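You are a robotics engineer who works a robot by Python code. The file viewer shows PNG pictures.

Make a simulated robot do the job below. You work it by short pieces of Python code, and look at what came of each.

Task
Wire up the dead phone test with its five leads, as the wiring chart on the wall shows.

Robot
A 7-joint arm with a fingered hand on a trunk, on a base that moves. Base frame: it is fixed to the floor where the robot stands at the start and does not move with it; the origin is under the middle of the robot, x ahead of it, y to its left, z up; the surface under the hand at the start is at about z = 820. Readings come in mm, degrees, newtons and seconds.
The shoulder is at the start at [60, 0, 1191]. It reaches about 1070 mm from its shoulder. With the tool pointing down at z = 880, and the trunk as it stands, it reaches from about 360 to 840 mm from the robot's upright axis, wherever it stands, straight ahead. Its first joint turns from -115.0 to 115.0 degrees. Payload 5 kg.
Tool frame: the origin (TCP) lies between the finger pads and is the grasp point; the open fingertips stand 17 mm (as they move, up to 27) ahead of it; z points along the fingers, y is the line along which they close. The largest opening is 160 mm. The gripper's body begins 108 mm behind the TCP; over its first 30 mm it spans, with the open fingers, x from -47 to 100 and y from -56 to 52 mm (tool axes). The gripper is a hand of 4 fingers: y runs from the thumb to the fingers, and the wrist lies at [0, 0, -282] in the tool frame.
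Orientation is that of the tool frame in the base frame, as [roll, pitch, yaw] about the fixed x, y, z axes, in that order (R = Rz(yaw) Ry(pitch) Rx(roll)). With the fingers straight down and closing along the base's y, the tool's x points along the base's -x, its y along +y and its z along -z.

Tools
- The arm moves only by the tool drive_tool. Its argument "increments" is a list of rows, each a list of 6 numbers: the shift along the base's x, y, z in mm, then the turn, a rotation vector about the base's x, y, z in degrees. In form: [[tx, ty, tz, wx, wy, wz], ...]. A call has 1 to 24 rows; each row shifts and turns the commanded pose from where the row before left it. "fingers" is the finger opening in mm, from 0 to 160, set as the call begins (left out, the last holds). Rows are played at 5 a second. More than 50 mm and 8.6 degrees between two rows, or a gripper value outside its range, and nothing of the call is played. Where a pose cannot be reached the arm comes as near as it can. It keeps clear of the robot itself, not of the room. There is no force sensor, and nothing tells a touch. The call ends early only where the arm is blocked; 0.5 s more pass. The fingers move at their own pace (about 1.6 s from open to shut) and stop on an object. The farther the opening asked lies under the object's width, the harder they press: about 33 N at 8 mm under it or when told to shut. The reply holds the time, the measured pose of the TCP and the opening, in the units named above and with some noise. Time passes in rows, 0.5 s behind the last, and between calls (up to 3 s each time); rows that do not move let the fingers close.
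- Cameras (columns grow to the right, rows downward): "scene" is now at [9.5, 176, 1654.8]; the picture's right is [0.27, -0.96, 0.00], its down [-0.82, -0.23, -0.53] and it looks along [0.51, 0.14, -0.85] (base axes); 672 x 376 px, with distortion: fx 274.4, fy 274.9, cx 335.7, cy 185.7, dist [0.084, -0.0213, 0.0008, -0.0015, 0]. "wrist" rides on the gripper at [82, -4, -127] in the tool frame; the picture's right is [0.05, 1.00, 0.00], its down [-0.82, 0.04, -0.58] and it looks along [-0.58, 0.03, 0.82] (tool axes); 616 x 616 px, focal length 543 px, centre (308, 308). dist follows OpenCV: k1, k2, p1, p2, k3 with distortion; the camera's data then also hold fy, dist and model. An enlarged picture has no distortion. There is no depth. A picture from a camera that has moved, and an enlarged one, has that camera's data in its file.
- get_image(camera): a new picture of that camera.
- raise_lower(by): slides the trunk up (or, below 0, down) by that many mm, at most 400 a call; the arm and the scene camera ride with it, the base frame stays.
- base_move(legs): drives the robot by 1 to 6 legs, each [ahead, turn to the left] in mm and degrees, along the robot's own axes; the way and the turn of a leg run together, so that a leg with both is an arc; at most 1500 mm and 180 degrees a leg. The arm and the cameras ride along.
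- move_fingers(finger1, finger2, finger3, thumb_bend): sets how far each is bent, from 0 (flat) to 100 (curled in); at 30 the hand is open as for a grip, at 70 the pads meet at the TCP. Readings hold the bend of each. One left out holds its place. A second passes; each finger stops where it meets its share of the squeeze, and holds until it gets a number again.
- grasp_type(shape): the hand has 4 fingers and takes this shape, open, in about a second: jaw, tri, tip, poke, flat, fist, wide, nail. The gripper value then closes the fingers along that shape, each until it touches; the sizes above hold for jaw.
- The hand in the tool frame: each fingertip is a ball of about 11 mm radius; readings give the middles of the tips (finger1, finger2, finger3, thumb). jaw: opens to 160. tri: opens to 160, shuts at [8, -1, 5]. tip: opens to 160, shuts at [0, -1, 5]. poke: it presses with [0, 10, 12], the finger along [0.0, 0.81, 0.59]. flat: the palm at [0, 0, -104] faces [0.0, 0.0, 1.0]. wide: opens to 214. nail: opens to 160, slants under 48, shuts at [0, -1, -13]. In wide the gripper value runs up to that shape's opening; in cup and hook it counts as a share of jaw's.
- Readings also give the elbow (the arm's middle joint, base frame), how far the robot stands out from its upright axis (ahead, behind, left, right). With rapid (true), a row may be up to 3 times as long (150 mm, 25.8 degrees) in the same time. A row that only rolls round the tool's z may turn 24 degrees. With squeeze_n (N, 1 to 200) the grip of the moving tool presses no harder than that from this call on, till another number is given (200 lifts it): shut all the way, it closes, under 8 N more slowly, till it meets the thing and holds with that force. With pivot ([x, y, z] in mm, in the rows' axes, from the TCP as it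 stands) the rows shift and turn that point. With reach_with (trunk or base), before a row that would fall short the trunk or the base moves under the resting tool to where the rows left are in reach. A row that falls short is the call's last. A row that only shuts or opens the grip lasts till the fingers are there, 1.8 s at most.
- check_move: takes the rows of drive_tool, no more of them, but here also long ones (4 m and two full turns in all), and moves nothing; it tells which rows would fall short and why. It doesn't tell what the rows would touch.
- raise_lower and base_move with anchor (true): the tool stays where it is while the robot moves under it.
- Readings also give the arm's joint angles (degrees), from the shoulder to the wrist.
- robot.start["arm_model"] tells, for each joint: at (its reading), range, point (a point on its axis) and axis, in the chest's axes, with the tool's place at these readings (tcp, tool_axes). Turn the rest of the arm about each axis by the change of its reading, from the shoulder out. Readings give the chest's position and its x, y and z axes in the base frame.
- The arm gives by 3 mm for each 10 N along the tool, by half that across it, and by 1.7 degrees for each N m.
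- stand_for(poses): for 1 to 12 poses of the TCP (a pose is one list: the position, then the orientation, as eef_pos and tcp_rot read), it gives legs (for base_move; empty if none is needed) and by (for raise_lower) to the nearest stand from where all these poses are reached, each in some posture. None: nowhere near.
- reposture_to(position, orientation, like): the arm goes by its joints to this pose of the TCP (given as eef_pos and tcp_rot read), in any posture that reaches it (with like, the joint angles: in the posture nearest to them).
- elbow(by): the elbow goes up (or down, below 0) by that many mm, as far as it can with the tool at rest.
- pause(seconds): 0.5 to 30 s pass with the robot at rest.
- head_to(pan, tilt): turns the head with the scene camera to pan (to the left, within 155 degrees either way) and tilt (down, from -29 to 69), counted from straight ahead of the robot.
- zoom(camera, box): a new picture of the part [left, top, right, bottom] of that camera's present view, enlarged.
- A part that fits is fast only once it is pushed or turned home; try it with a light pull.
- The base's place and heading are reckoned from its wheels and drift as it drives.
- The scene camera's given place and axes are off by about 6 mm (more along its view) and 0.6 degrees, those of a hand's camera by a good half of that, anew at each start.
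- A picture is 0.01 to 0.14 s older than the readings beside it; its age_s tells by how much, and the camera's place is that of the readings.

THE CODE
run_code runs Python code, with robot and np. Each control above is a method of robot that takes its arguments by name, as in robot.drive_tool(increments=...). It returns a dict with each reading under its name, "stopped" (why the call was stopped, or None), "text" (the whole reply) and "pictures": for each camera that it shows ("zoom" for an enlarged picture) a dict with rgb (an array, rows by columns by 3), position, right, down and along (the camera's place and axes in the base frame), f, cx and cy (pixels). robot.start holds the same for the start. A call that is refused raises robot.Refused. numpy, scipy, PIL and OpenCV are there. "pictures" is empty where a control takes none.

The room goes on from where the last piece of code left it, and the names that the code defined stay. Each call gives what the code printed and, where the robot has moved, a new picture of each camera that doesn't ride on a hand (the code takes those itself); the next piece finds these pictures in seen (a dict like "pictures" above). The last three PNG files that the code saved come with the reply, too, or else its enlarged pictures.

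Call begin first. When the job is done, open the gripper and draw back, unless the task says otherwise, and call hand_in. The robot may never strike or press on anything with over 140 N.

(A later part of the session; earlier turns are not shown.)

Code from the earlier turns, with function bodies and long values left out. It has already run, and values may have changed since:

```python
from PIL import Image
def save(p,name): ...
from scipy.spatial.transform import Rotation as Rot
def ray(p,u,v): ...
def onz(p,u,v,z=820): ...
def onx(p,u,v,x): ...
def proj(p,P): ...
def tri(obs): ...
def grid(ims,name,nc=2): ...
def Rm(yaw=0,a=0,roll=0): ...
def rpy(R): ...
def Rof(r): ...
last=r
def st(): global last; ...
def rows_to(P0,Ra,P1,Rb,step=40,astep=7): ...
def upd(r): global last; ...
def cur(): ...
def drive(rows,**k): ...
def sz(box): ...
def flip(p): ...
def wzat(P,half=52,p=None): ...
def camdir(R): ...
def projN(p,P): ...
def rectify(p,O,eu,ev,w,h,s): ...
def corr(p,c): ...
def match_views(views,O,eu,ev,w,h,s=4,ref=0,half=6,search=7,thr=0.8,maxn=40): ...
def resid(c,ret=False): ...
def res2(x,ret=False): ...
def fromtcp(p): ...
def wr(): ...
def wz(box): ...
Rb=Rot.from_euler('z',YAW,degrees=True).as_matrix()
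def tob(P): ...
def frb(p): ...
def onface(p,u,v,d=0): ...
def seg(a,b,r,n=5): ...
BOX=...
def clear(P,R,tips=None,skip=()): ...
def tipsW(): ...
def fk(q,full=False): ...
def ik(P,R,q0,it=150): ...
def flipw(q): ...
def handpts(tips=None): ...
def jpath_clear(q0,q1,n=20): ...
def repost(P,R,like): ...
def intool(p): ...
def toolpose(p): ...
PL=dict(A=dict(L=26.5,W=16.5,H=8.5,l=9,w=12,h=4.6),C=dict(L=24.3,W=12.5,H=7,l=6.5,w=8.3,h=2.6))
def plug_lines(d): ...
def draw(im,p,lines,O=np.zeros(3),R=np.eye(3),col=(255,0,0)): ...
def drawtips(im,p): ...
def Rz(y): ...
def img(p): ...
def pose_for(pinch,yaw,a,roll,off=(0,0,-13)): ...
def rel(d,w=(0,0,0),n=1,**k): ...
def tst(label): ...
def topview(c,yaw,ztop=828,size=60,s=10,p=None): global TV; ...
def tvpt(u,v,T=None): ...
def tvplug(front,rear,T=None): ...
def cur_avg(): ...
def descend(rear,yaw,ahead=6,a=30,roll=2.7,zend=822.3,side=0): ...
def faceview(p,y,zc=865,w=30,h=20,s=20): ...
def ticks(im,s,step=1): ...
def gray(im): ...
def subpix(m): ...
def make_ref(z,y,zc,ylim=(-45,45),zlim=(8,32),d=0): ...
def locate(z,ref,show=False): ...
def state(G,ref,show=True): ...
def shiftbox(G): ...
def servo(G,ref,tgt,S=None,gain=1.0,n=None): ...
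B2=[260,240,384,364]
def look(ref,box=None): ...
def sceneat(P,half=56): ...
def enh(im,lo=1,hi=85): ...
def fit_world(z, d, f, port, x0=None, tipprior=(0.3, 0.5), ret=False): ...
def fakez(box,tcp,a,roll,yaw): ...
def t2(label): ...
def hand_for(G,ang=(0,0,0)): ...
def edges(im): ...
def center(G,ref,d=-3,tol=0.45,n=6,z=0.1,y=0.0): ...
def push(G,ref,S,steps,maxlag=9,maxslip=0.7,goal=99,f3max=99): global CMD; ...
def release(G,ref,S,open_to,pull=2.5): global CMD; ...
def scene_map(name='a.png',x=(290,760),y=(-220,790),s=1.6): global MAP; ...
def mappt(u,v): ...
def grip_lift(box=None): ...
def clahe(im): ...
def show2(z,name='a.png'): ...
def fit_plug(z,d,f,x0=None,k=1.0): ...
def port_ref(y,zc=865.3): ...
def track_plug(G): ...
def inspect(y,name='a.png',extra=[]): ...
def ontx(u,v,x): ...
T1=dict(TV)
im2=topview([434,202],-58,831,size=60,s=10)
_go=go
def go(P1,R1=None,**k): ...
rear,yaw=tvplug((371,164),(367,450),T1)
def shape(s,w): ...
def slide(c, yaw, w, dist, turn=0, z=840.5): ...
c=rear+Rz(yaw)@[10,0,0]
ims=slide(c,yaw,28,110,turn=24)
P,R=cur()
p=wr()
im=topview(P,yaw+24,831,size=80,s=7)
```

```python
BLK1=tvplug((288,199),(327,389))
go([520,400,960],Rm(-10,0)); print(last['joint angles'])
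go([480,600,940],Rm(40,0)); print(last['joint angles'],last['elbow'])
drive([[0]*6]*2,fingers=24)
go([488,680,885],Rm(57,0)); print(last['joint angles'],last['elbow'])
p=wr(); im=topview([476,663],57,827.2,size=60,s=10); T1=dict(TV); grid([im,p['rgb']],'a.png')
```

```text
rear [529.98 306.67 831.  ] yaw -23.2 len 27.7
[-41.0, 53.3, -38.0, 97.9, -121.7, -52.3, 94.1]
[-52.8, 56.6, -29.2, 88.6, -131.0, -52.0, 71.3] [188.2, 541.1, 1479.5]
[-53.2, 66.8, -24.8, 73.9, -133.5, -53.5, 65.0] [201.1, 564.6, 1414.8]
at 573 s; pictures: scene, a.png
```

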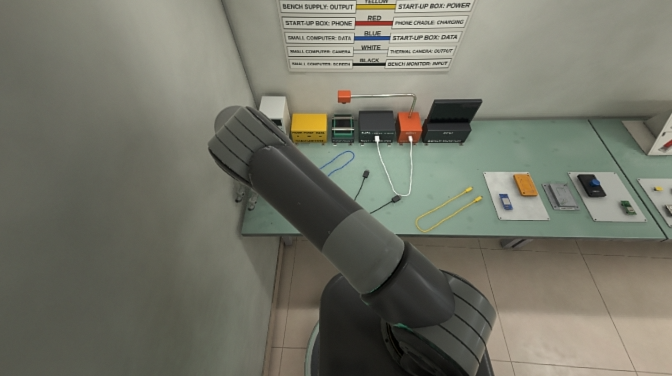

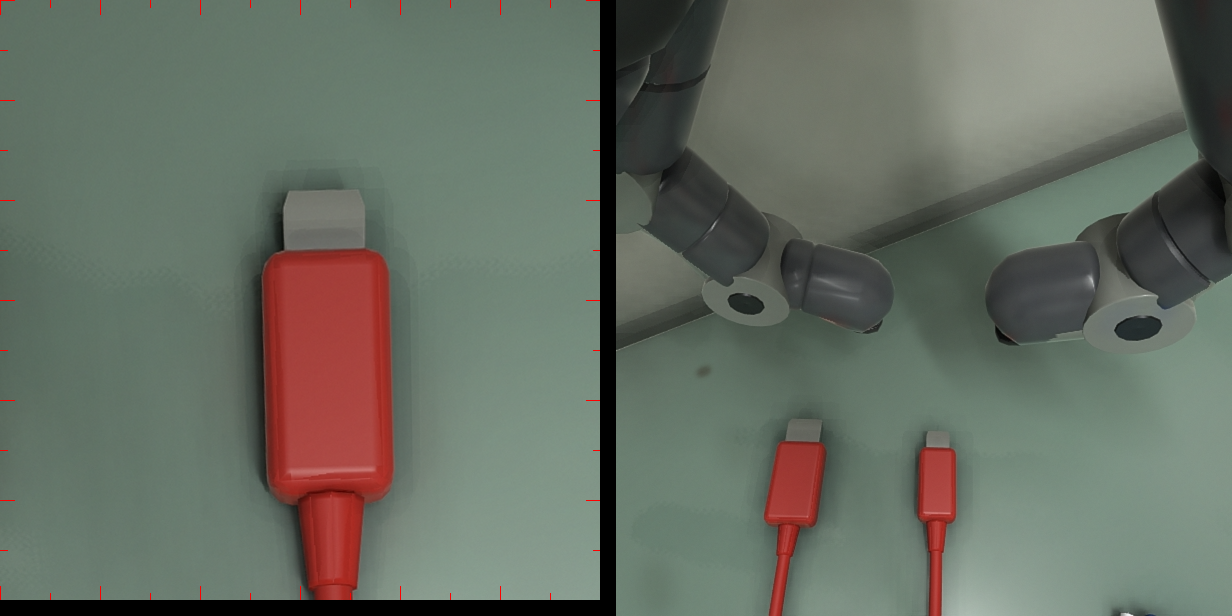

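```python
print('wall',tob(onz(p,1000-616,203,820)),tob(onz(p,640-616,340,820)))
rear,yaw=tvplug((325,250),(331,492),T1)
descend(rear,yaw,ahead=7.5,a=30,roll=2.6,zend=821.3)
i0=wz([80,180,520,440])['rgb']
zp=grip_lift(); Image.fromarray(i0).save('b.png')
```

```text
wall [-156.22  512.96  820.  ] [-330.12  513.76  820.  ]
rear [468.14 645.21 827.2 ] yaw 58.4 len 24.2
cam [471.   651.33 834.87] tcp [471.5 651.6 834.6]
down [474.  652.  822.1] rot err [ 0.51 -0.15  0.18] [827.28 834.09 854.57 832.96] [0.1, 72.3, 35.4, 100.5, -133.4, 12.3, -15.6]
6.3 [[29.7, 124.0, -15.2], [0.4, 11.3, -11.8], [-29.6, 111.1, -3.9], [0.1, -18.1, -13.6]]
[[29.5, 128.0, -17.9], [0.4, 11.3, -11.8], [-30.7, 125.8, -16.2], [0.1, -18.1, -13.6]]
[[30.4, 125.3, -16.4], [0.4, 11.3, -11.8], [-30.7, 125.8, -16.2], [0.1, -18.1, -13.6]]
at 587 s; pictures: scene, a.png, b.png
```

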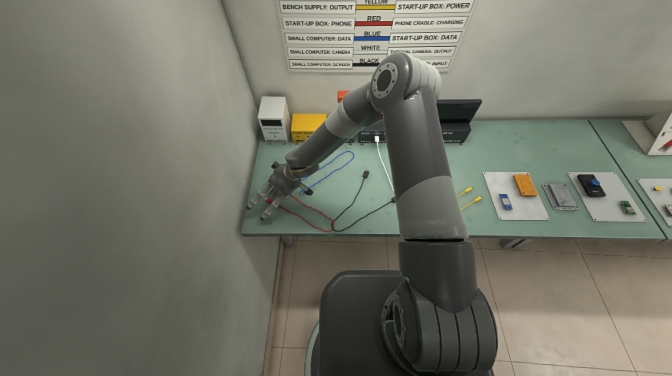

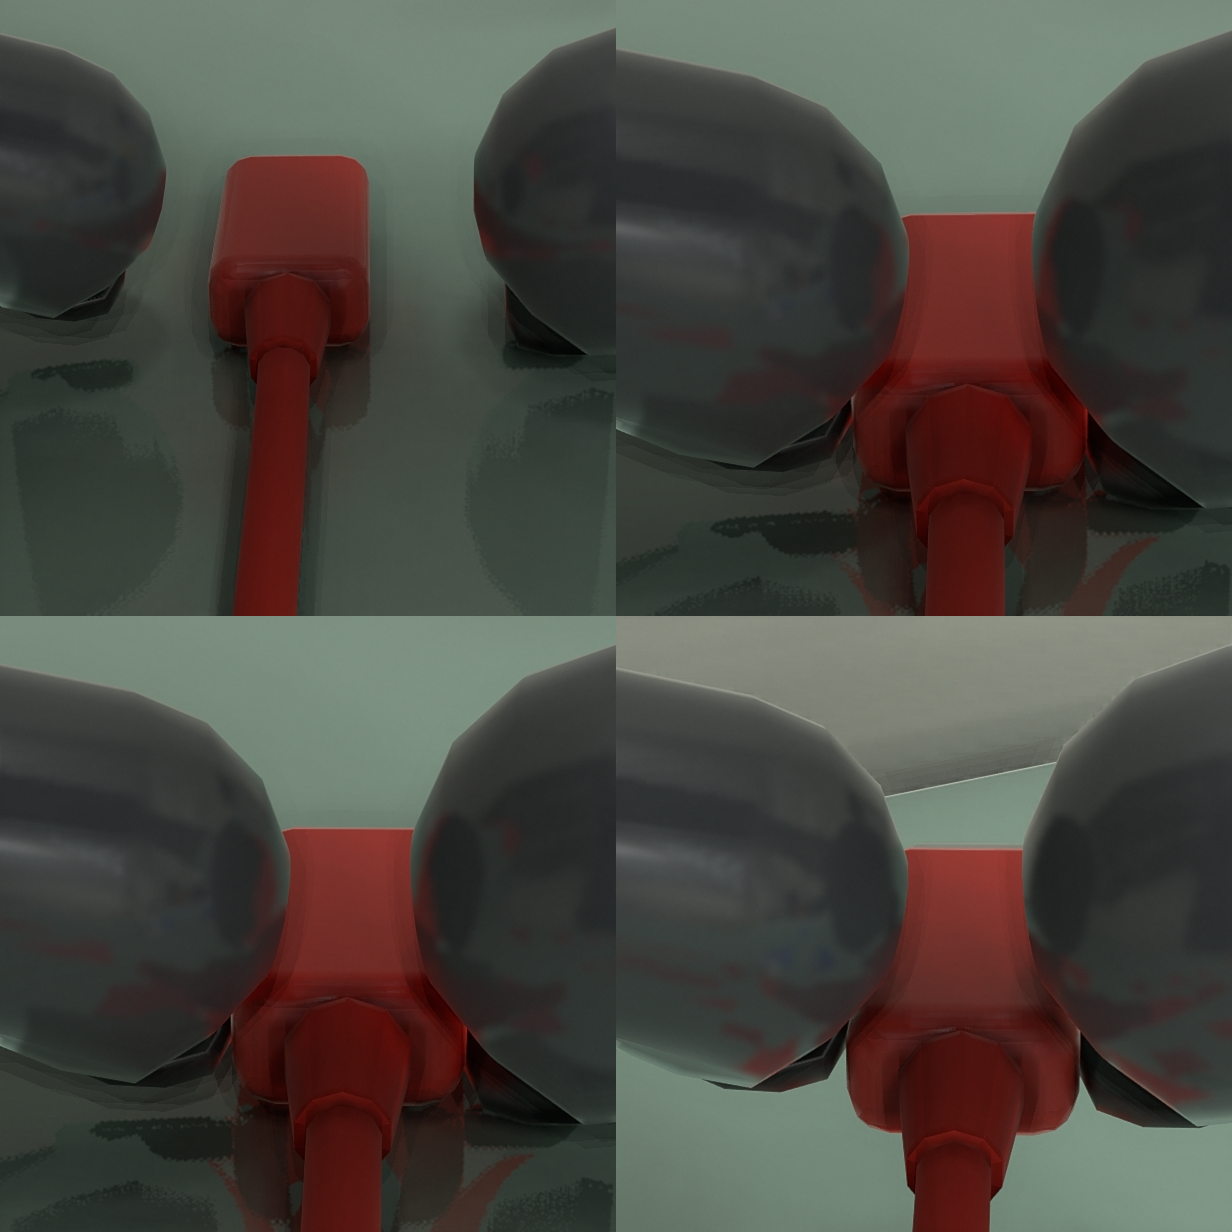

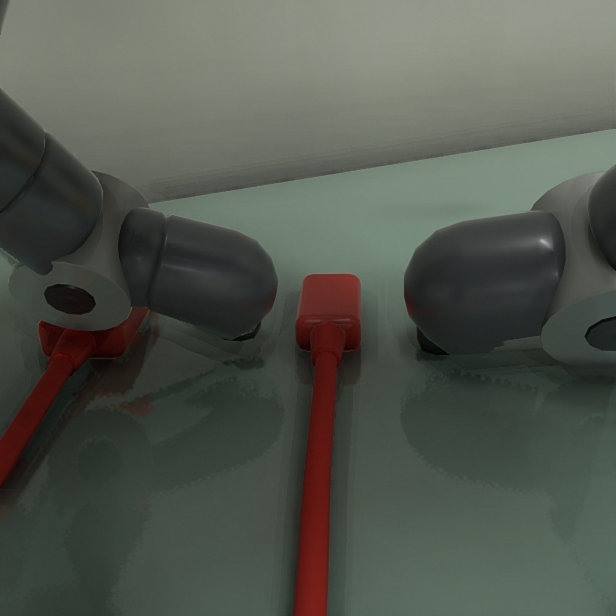

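```python
BOX['left']=([-2000,524,0],[300,900,2000])
H0=np.array([332,442.])
for ang,rad,z in [(54,225,900),(40,215,940),(15,215,945),(-15,215,945),(-40,220,930),(-50,235,890)]:
    go([*(H0+rad*np.array([np.cos(np.radians(ang)),np.sin(np.radians(ang))])),z],Rm(ang,25,1),step=20,astep=5,margin=2); print(last['joint angles'])
grid([wr()['rgb']],'a.png',1)
```

```text
[-11.7, 53.3, 21.8, 108.8, -110.6, 3.6, -14.5]
[-13.2, 46.6, 16.5, 111.5, -106.8, 3.9, -4.5]
[-9.3, 45.7, 15.1, 111.2, -99.0, 12.0, 2.2]
[-5.0, 44.1, 13.6, 114.5, -99.4, 22.4, 21.2]
[-3.0, 44.3, 10.8, 118.7, -100.0, 29.9, 39.5]
[-1.5, 49.4, 9.0, 117.8, -103.2, 31.0, 50.0]
at 596 s; pictures: scene, a.png
```

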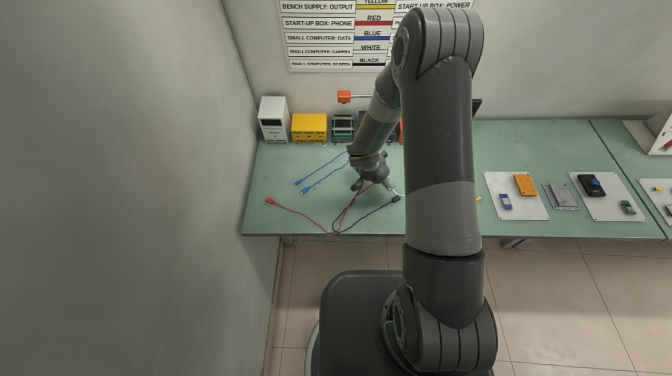

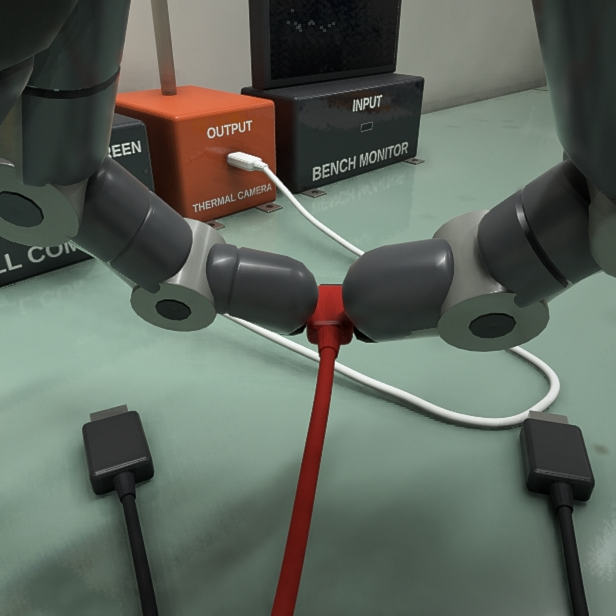

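```python
go([487,243,850],Rm(-50,28,2.5),step=10); go([484,247,826],step=6,skip=('table',))
drive([[0]*6]*2,fingers=26); rel([0,0,50],n=4)
def park():
    P,R=cur()
    if P[2]<950: go([min(P[0],560),P[1],960],margin=3)
    go([430,-150,1080],Rm(-30,0)); print(last['joint angles'],last['elbow'])
park(); scene_map()
```

```text
[65.0, 48.2, 36.4, 82.1, -49.7, 69.9, -103.0] [109.8, 7.8, 1531.4]
at 605 s; pictures: scene, a.png
```

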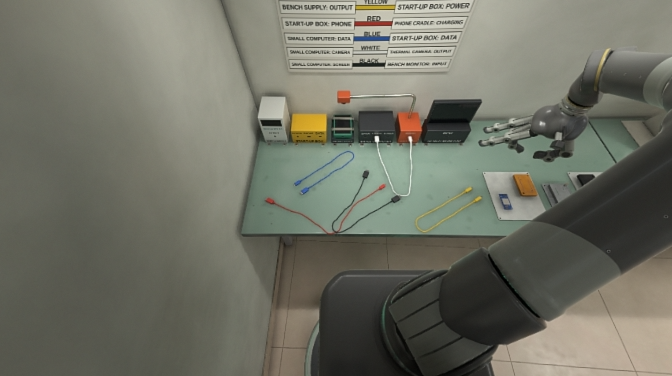

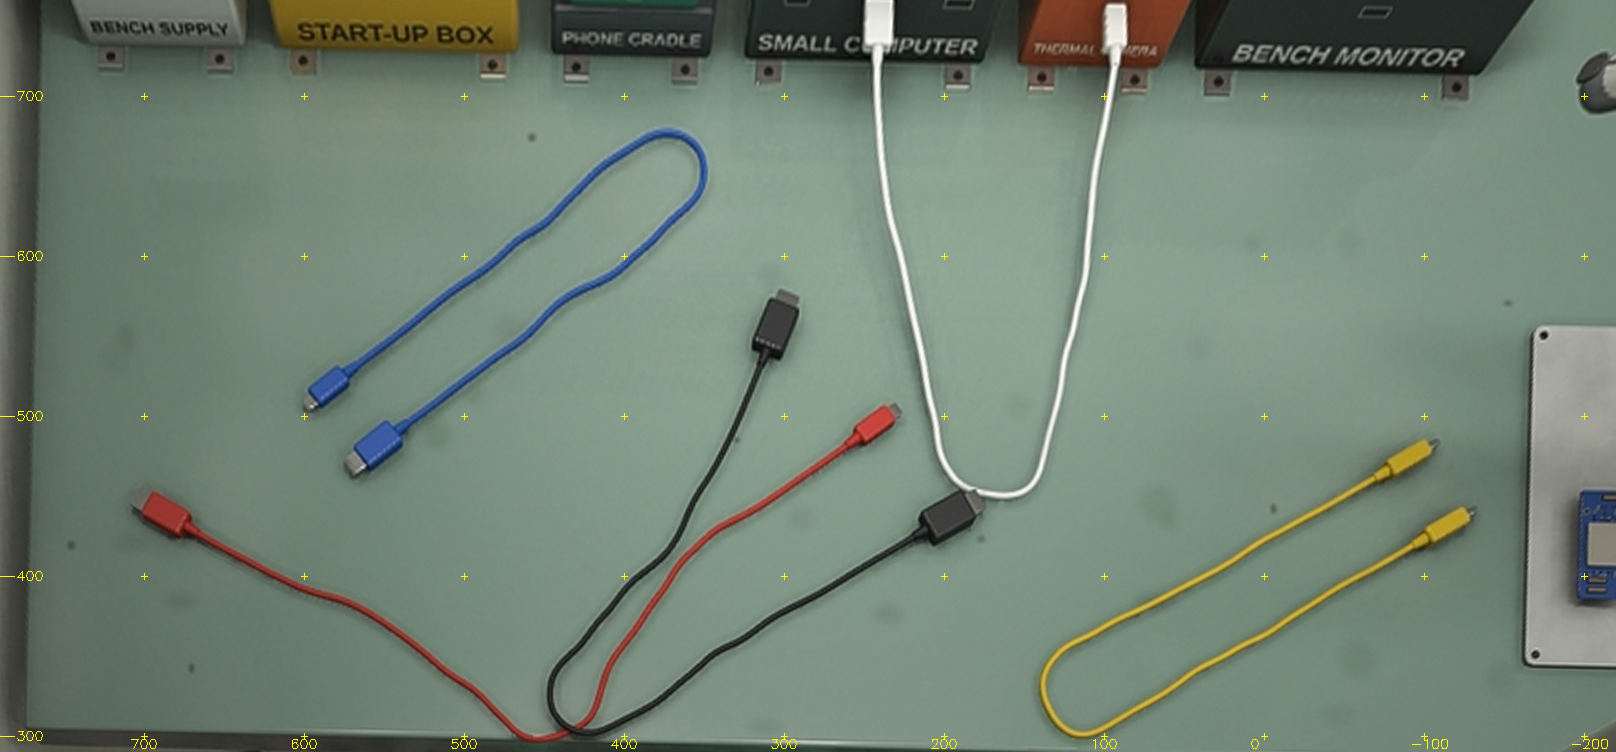

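```python
drive([[0]*6]*2,fingers=30)
go([500,150,1000],Rm(-23,0)); go([570,290,880],Rm(-23,0)); print(last['joint angles'])
p=wr(); im=topview([543,301],-23,831,size=60,s=10); T1=dict(TV); grid([im,p['rgb']],'a.png')
```

```text
[20.2, 64.7, 32.3, 85.9, -58.4, 50.3, -50.1]
at 609 s; pictures: scene, a.png
```

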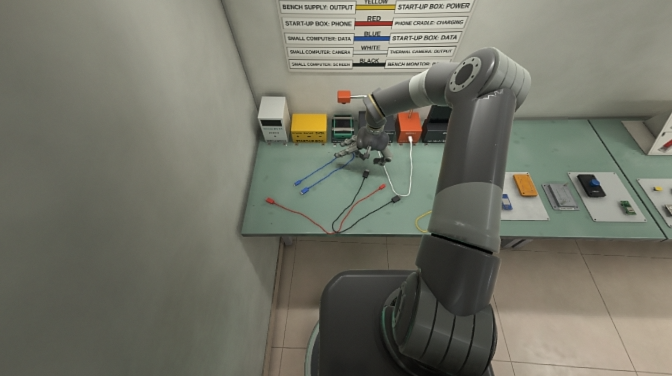

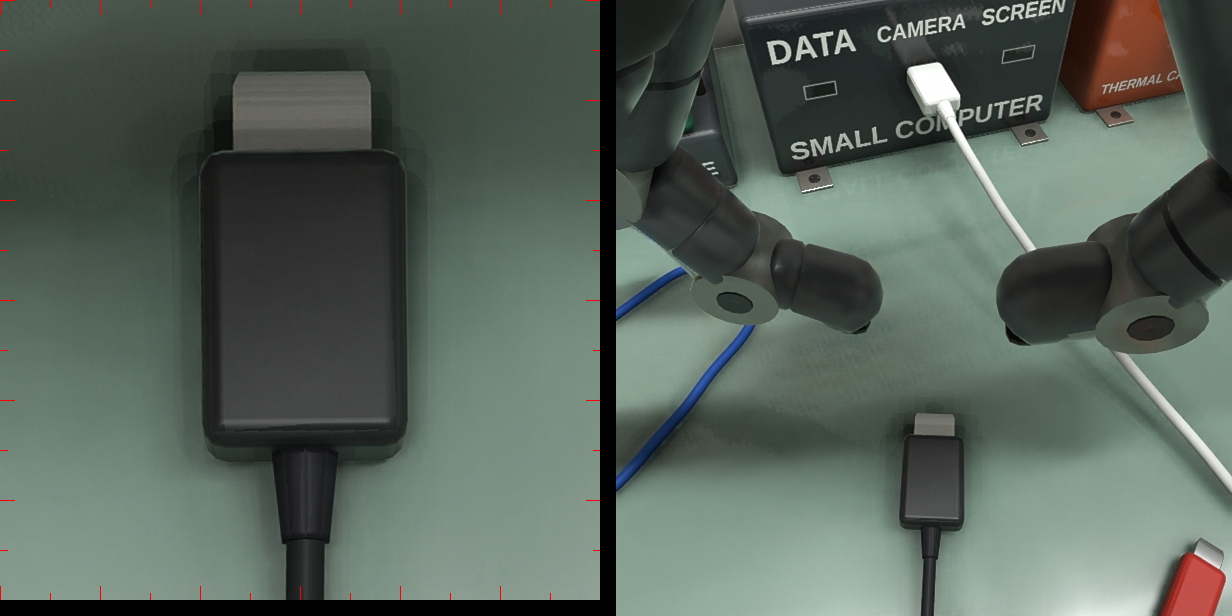

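```python
rear,yaw=tvplug((303,150),(305,440),T1)
descend(rear,yaw,ahead=8,a=30,roll=2.6,zend=821.3)
zp=grip_lift(); print(last['joint angles']); show2(zp,'b.png')
```

```text
rear [529.92 306.01 831.  ] yaw -22.6 len 29.0
cam [538.64 302.57 833.24] tcp [536.8 303.1 833.7]
down [536.6 303.3 822.7] rot err [0.52 0.15 0.1 ] [828.09 833.69 857.36 833.57] [4.9, 61.7, 14.8, 112.4, -146.4, 35.7, 58.0]
15.1 [[29.9, 121.8, -13.6], [0.4, 16.0, -12.1], [-30.0, 94.9, 3.5], [-0.8, -21.9, -14.3]]
[[30.3, 128.1, -18.0], [0.6, 15.8, -12.4], [-30.0, 125.8, -15.8], [0.6, -20.9, -14.3]]
[[29.6, 125.6, -16.4], [0.6, 15.8, -12.4], [-30.0, 125.8, -15.8], [0.6, -20.9, -14.3]]
[4.2, 56.6, 14.7, 115.1, -141.5, 34.0, 55.7]
at 622 s; pictures: scene, a.png, b.png
```

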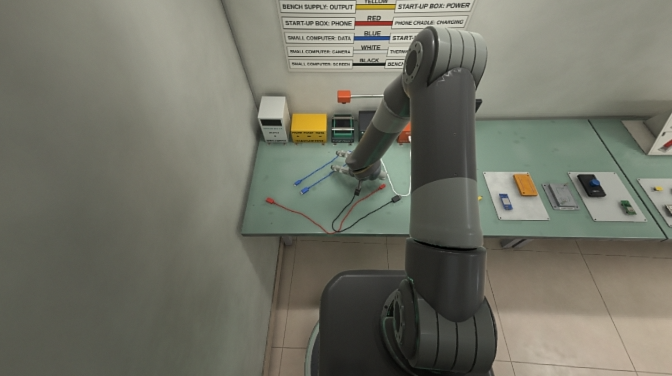

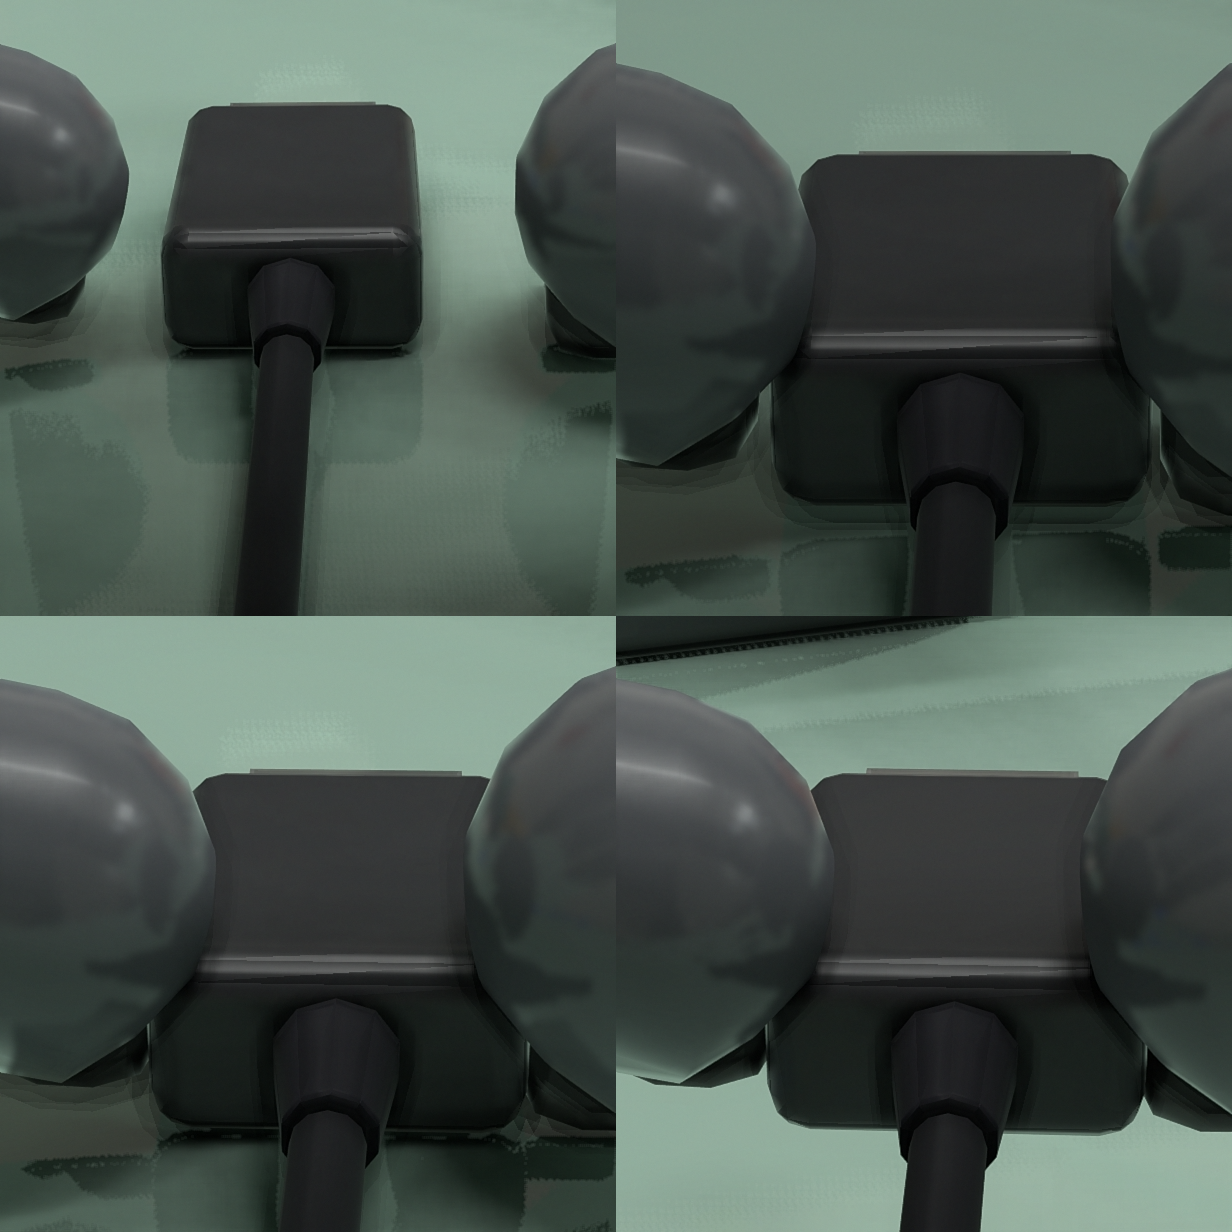

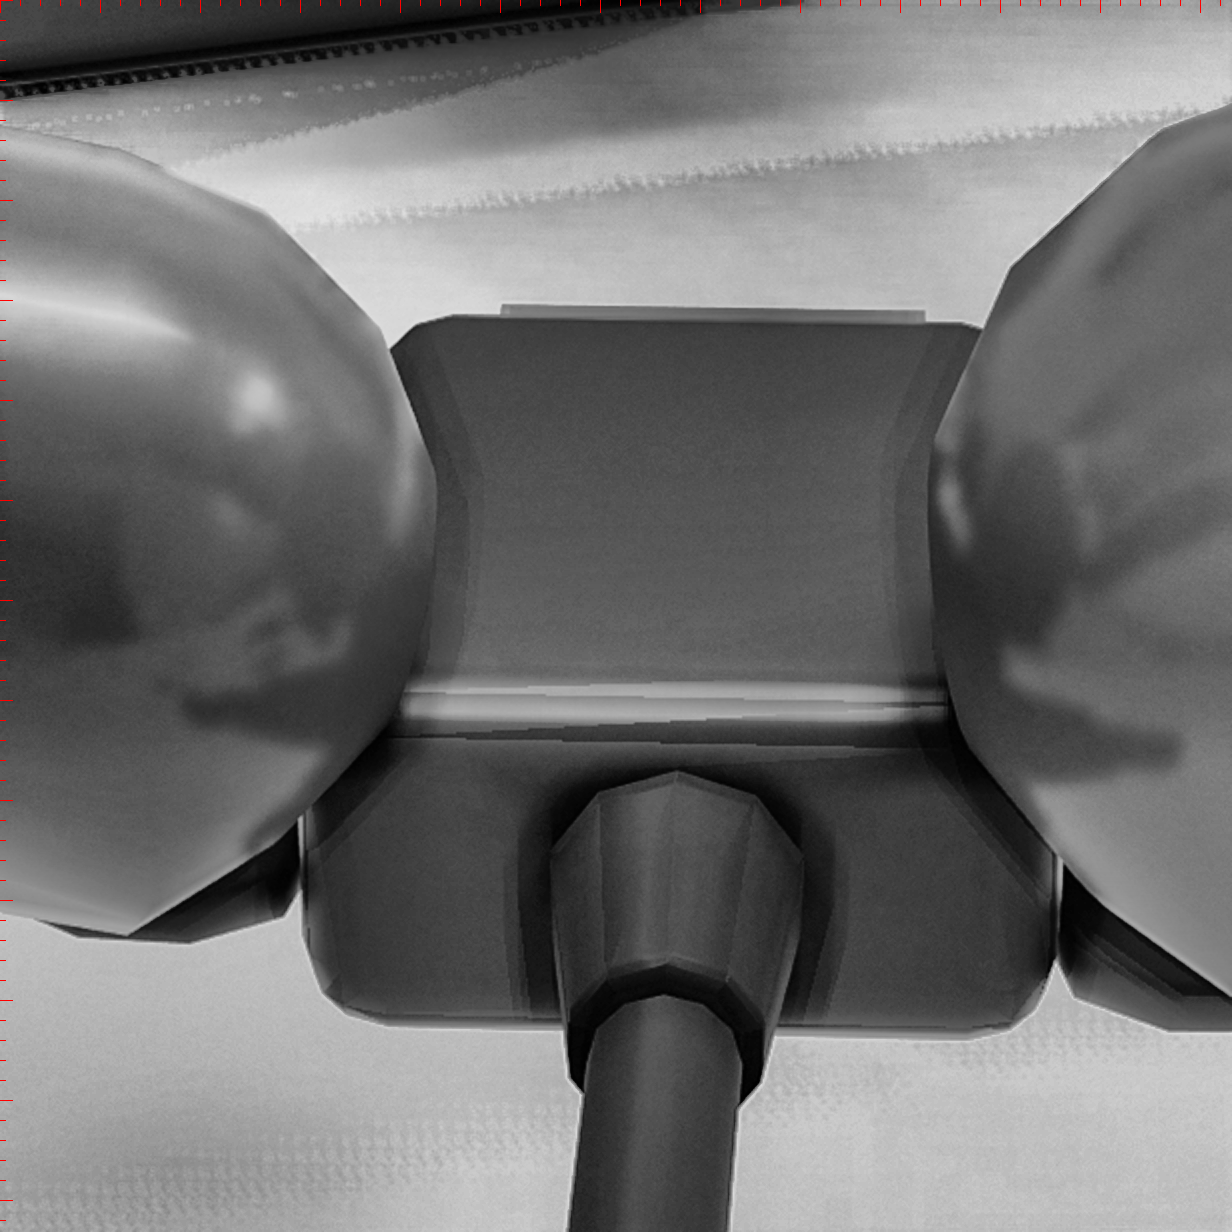

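```python
F=dict(tl=(502,304),tr=(925,311),front=[(460,315),(960,323)],left=[(303,900)],right=[(1057,915)],bottom=[(390,1026),(965,1040)],root=(678,771),end=(670,957))
for H in (10.5,11,11.5):
    PL['H']=dict(L=29.5,W=20.9,H=H,l=9,w=14,h=4.5,t=1.95,r=2.0); G=fit_plug(zp,PL['H'],F,k=2)
PL['H']['H']=11; G=fit_plug(zp,PL['H'],F,k=2); G['box']=B2
go([560,270,895],Rm(-12,30,2),step=20,astep=5)
R=hand_for(G,(0,-1,1)); print(Rot.from_matrix(Rb.T@R@Rm(0,0,0).T).as_euler('yxz',degrees=True))
go(frb([-75,-47,885])-R@G['tip'],R,step=20,astep=5); go(frb([-55,-47,860])-R@G['tip'],R,step=20,astep=5); print(last['joint angles'])
zport,zref=port_ref(-47.3)
```

```text
tip (fwd,left,up) [30.8  -3.39  1.36] rear [-7.68 -2.61  0.51] roll,pitch(down+),yaw [-1.98 -1.27 -1.16] res [-0.02 -0.06 -0.01 -0.05  0.06  0.08 -0.   -0.07  0.03  0.02  0.03 -0.06]
tip (fwd,left,up) [31.68 -3.41  0.86] rear [-6.8  -2.62  0.24] roll,pitch(down+),yaw [-1.98 -0.93 -1.18] res [ 0.01  0.06 -0.04  0.06 -0.09 -0.07  0.06 -0.   -0.02 -0.03  0.03 -0.06]
tip (fwd,left,up) [32.61 -3.43  0.35] rear [-5.88 -2.62 -0.05] roll,pitch(down+),yaw [-1.98 -0.59 -1.2 ] res [ 0.05  0.18 -0.08  0.18 -0.24 -0.22  0.13  0.07 -0.07 -0.08  0.03 -0.06]
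tip (fwd,left,up) [31.68 -3.41  0.86] rear [-6.8  -2.62  0.24] roll,pitch(down+),yaw [-1.98 -0.93 -1.18] res [ 0.01  0.06 -0.04  0.06 -0.09 -0.07  0.06 -0.   -0.02 -0.03  0.03 -0.06]
[-30.12   1.98   2.21]
[26.9, 62.7, 22.4, 99.8, -143.6, 13.4, 23.6]
at 626 s; pictures: scene, a.png
```

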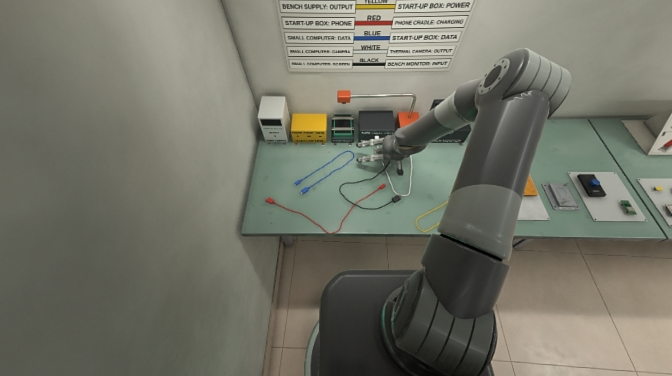

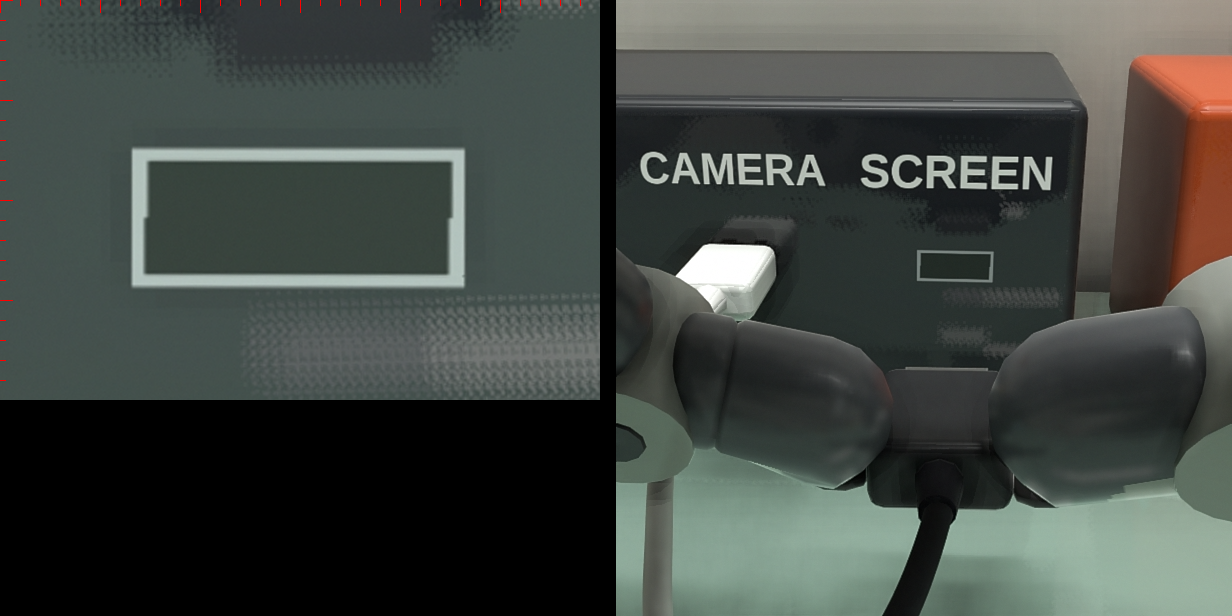

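```python
PL['H']['H']=10.8; G=fit_plug(zp,PL['H'],F,k=2); G['box']=B2
REF=make_ref(zref,-47.2,864.4,ylim=(-25,45),zlim=(10,26)); print(len(REF['pts']))
R=hand_for(G,(1.5,-0.5,0.7))
go(frb(REF['port']+[-45,0,6])-R@G['tip'],R,step=15,astep=4,margin=3); go(frb(REF['port']+[-12,0,1])-R@G['tip'],R,step=10,margin=3)
S1=state(G,REF); S1=center(G,REF,d=-3.5,z=0.1); CMD=S1['tip'][0]; i0=[S1['im'],S1['z']['rgb']]
S1,ims=push(G,REF,S1,[3,3,3,2,2,2,2,2,2,2],maxlag=8,goal=11)
grid(i0+ims[1:2]+ims[-2:]+[S1['z']['rgb']],'a.png',3)
```

```text
tip (fwd,left,up) [31.32 -3.4   1.06] rear [-7.16 -2.62  0.35] roll,pitch(down+),yaw [-1.98 -1.06 -1.17] res [-0.    0.01 -0.03  0.02 -0.03 -0.01  0.04 -0.03  0.   -0.01  0.03 -0.06]
25
locate 25 [-0.86 -0.48 -1.47  0.02 -0.01  0.05] 0.00826080277705313
  tip [-10.76  -1.69   1.22] ang [ 1.55 -0.62  0.52] f3 front -17.7 slip [ 0.53 -1.3   0.5  -0.01  0.29  0.76]
centred 3 [-3.47  0.11  0.25] [ 1.56 -0.65  0.54] f3 -10.4 slip [-0.69 -0.05  0.56 -0.01  0.2   0.73]
tip [-0.1   0.14 -0.31] ang [ 1.53 -0.64  0.45] lag -0.4 f3 -6.9 slip [ 0.48 -1.85  0.46 -0.01  0.3   0.76]
tip [ 1.55  0.03 -0.11] ang [ 1.56 -0.66  0.41] lag 1.0 f3 -5.1 slip [ 0.4  -1.11  0.56 -0.03  0.32  0.77]
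tip [ 2.91  0.14 -0.11] ang [ 1.55 -0.58  0.48] lag 2.6 f3 -3.9 slip [ 0.96 -0.2   0.56 -0.03  0.34  0.77]
tip [4.13 0.24 0.33] ang [ 1.51 -0.48  0.45] lag 3.4 f3 -2.5 slip [-0.14  0.1   0.75 -0.04  0.45  0.76]
tip [5.13 0.25 0.13] ang [ 1.5  -0.55  0.51] lag 4.4 f3 -1.7 slip [-0.19  0.11  0.86 -0.06  0.48  0.75]
tip [ 7.7   0.29 -0.05] ang [ 1.52 -0.66  0.57] lag 3.8 f3 0.9 slip [-0.89  0.21  0.7  -0.1   0.55  0.75]
tip [8.96 0.3  0.18] ang [ 1.46 -0.52  0.73] lag 4.6 f3 1.0 slip [-1.04  0.36  0.63 -0.08  0.5   0.75]
tip [9.47 0.38 0.04] ang [ 1.52 -0.59  0.95] lag 6.1 f3 1.0 slip [-0.77  0.28  0.67 -0.11  0.53  0.76]
tip [9.74 0.41 0.12] ang [ 1.53 -0.44  0.9 ] lag 7.8 f3 1.4 slip [-0.61  0.4   0.68 -0.22  0.61  0.76]
tip [9.98 0.47 0.07] ang [ 1.55 -0.4   0.93] lag 9.6 f3 1.6 slip [-0.81  0.44  0.68 -0.31  0.74  0.76]
at 635 s; pictures: scene, a.png
```

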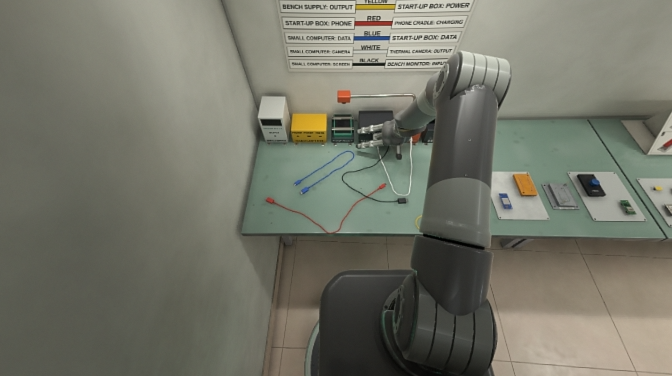

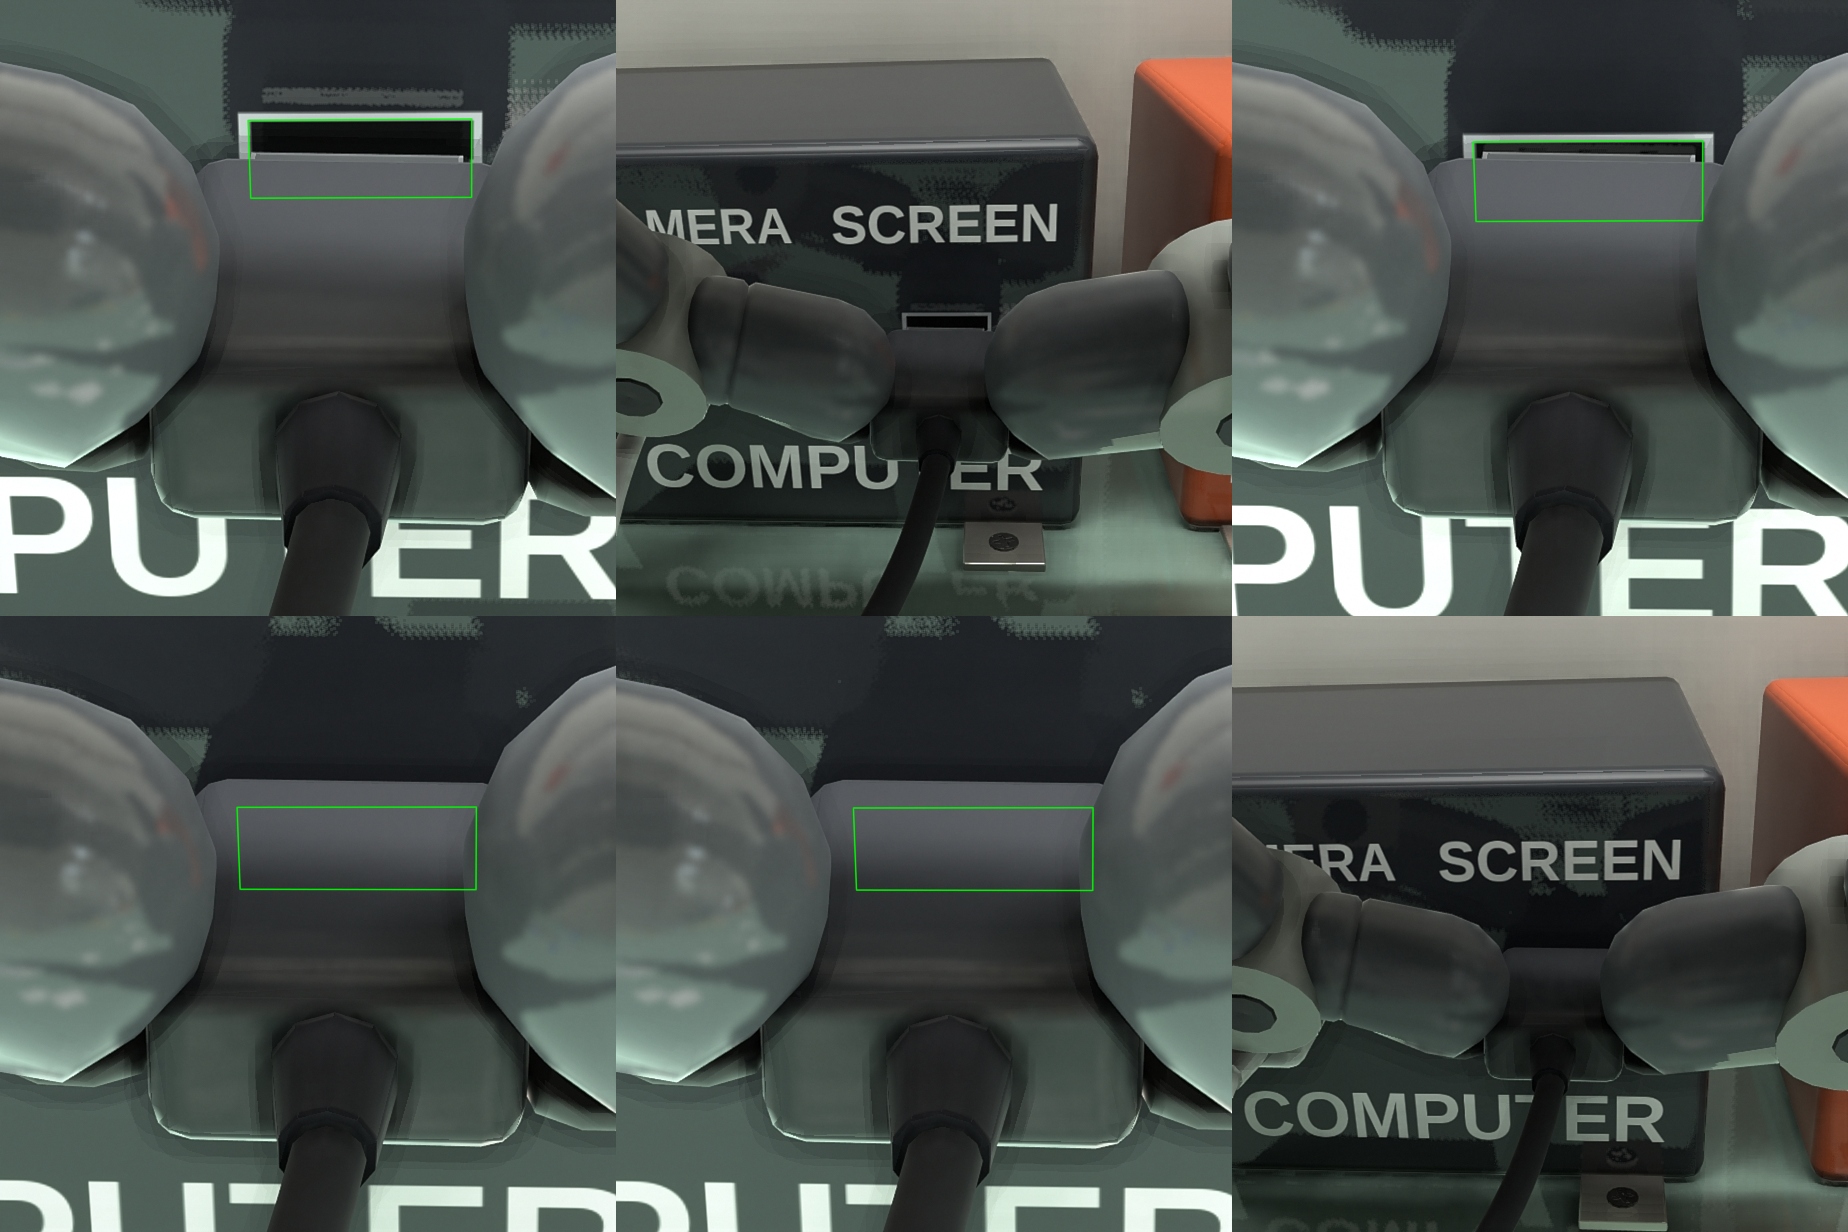

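```python
z1,p=release(G,REF,S1,25.5,pull=2.0)
z2=inspect(-47,'b.png',extra=[z1['rgb'],p['rgb']])
park(); scene_map()
```

```text
pulled: tip [9.45 0.64 0.65] slip [-0.43  0.77  0.67 -0.1   1.1   0.75]
rest: tip [9.44 0.6  0.59]
nail 26.0 [[30.0, 125.7, -15.2], [-0.7, 23.1, -11.1], [-30.7, 125.4, -15.8], [0.3, -25.1, -14.5]]
[18.0, 48.6, -37.6, 81.8, -128.5, -71.3, 76.7] [249.6, 158.3, 1527.2]
at 647 s; pictures: scene, b.png, a.png
```

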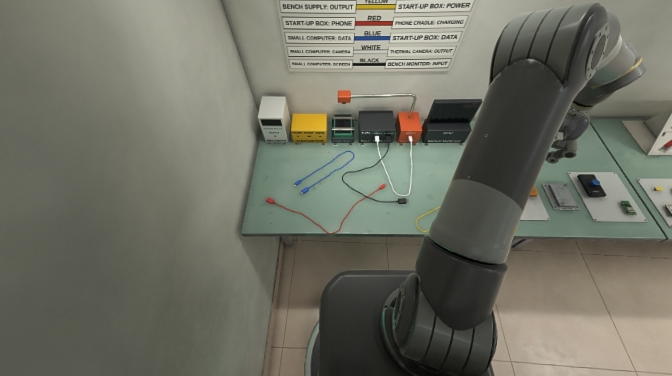

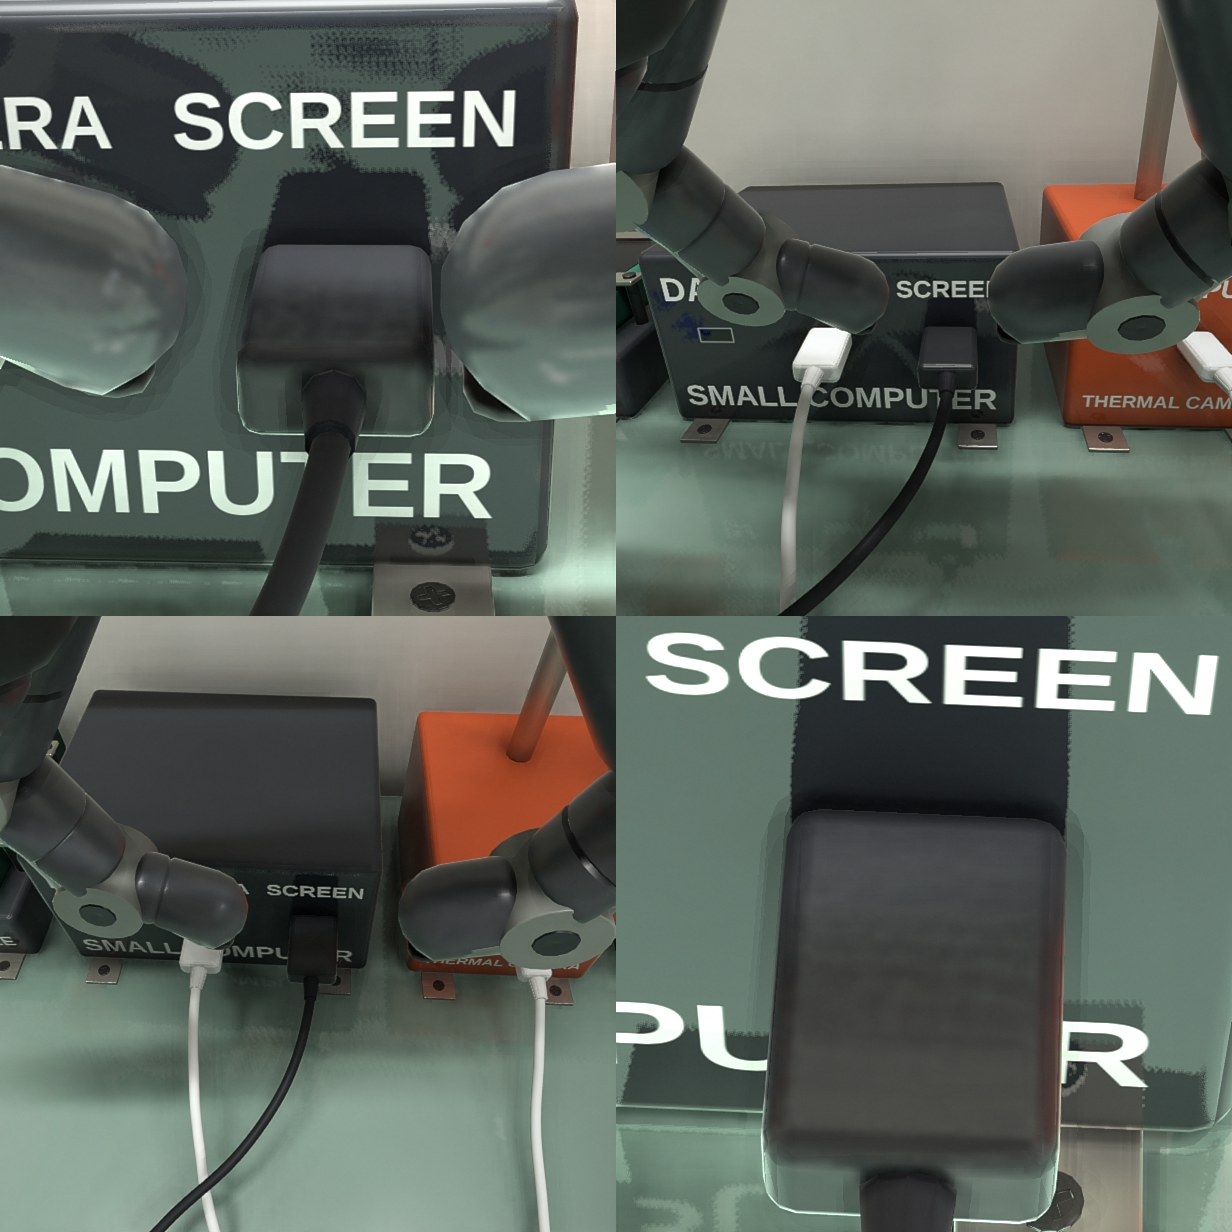

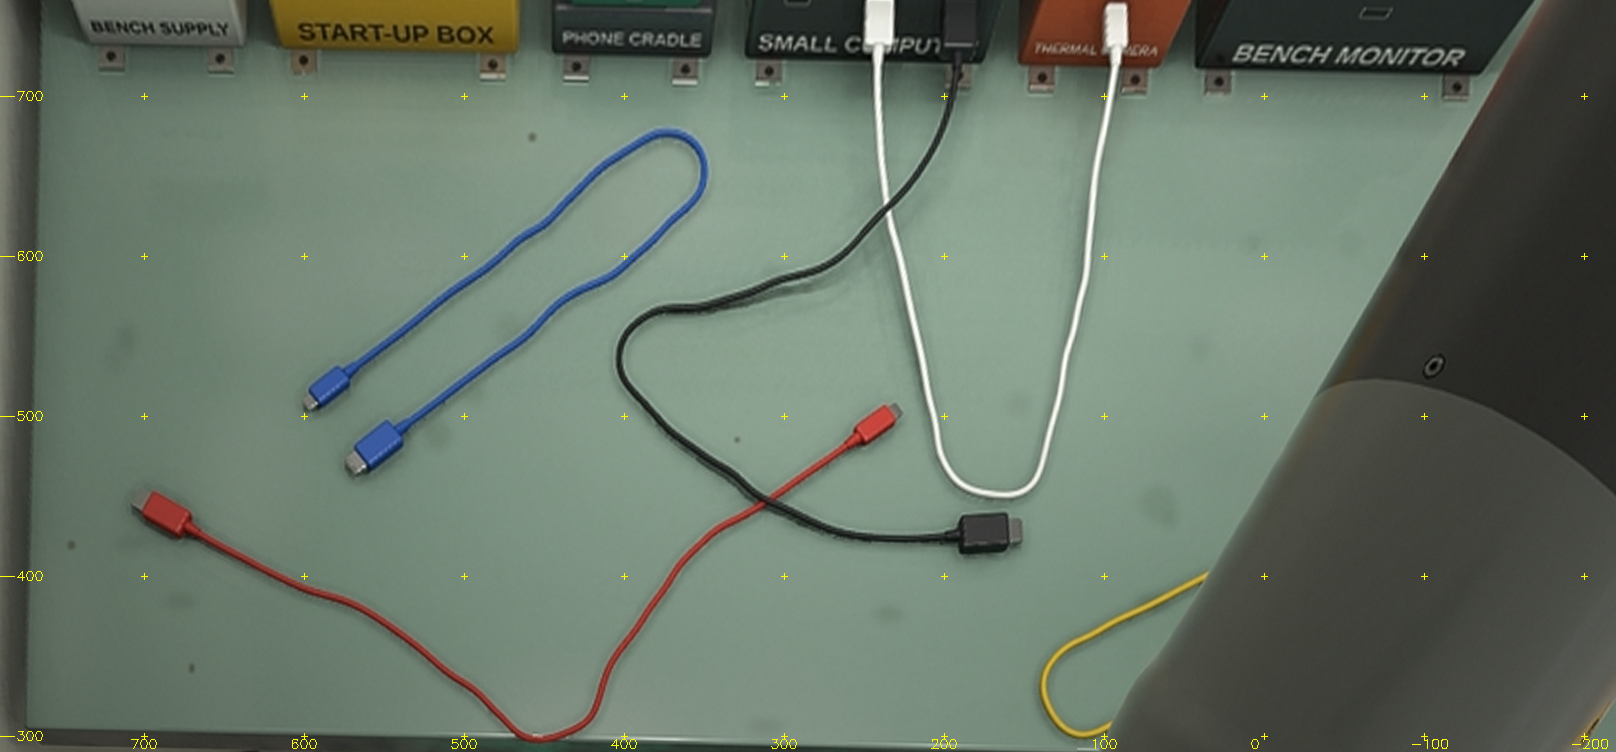

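```python
go([440,100,1000],Rm(-60,0)); print(last['joint angles']); go([425,150,890],Rm(-88,0)); print(last['joint angles'])
shape('tip',27)
p=wr(); im=topview([420,176],-88,831,size=80,s=7); grid([im,p['rgb']],'a.png')
```

```text
[-12.6, 43.6, -40.6, 110.3, -125.4, -48.6, 108.9]
[-13.5, 53.9, -33.4, 113.1, -111.9, -36.6, 123.9]
at 656 s; pictures: scene, a.png
```

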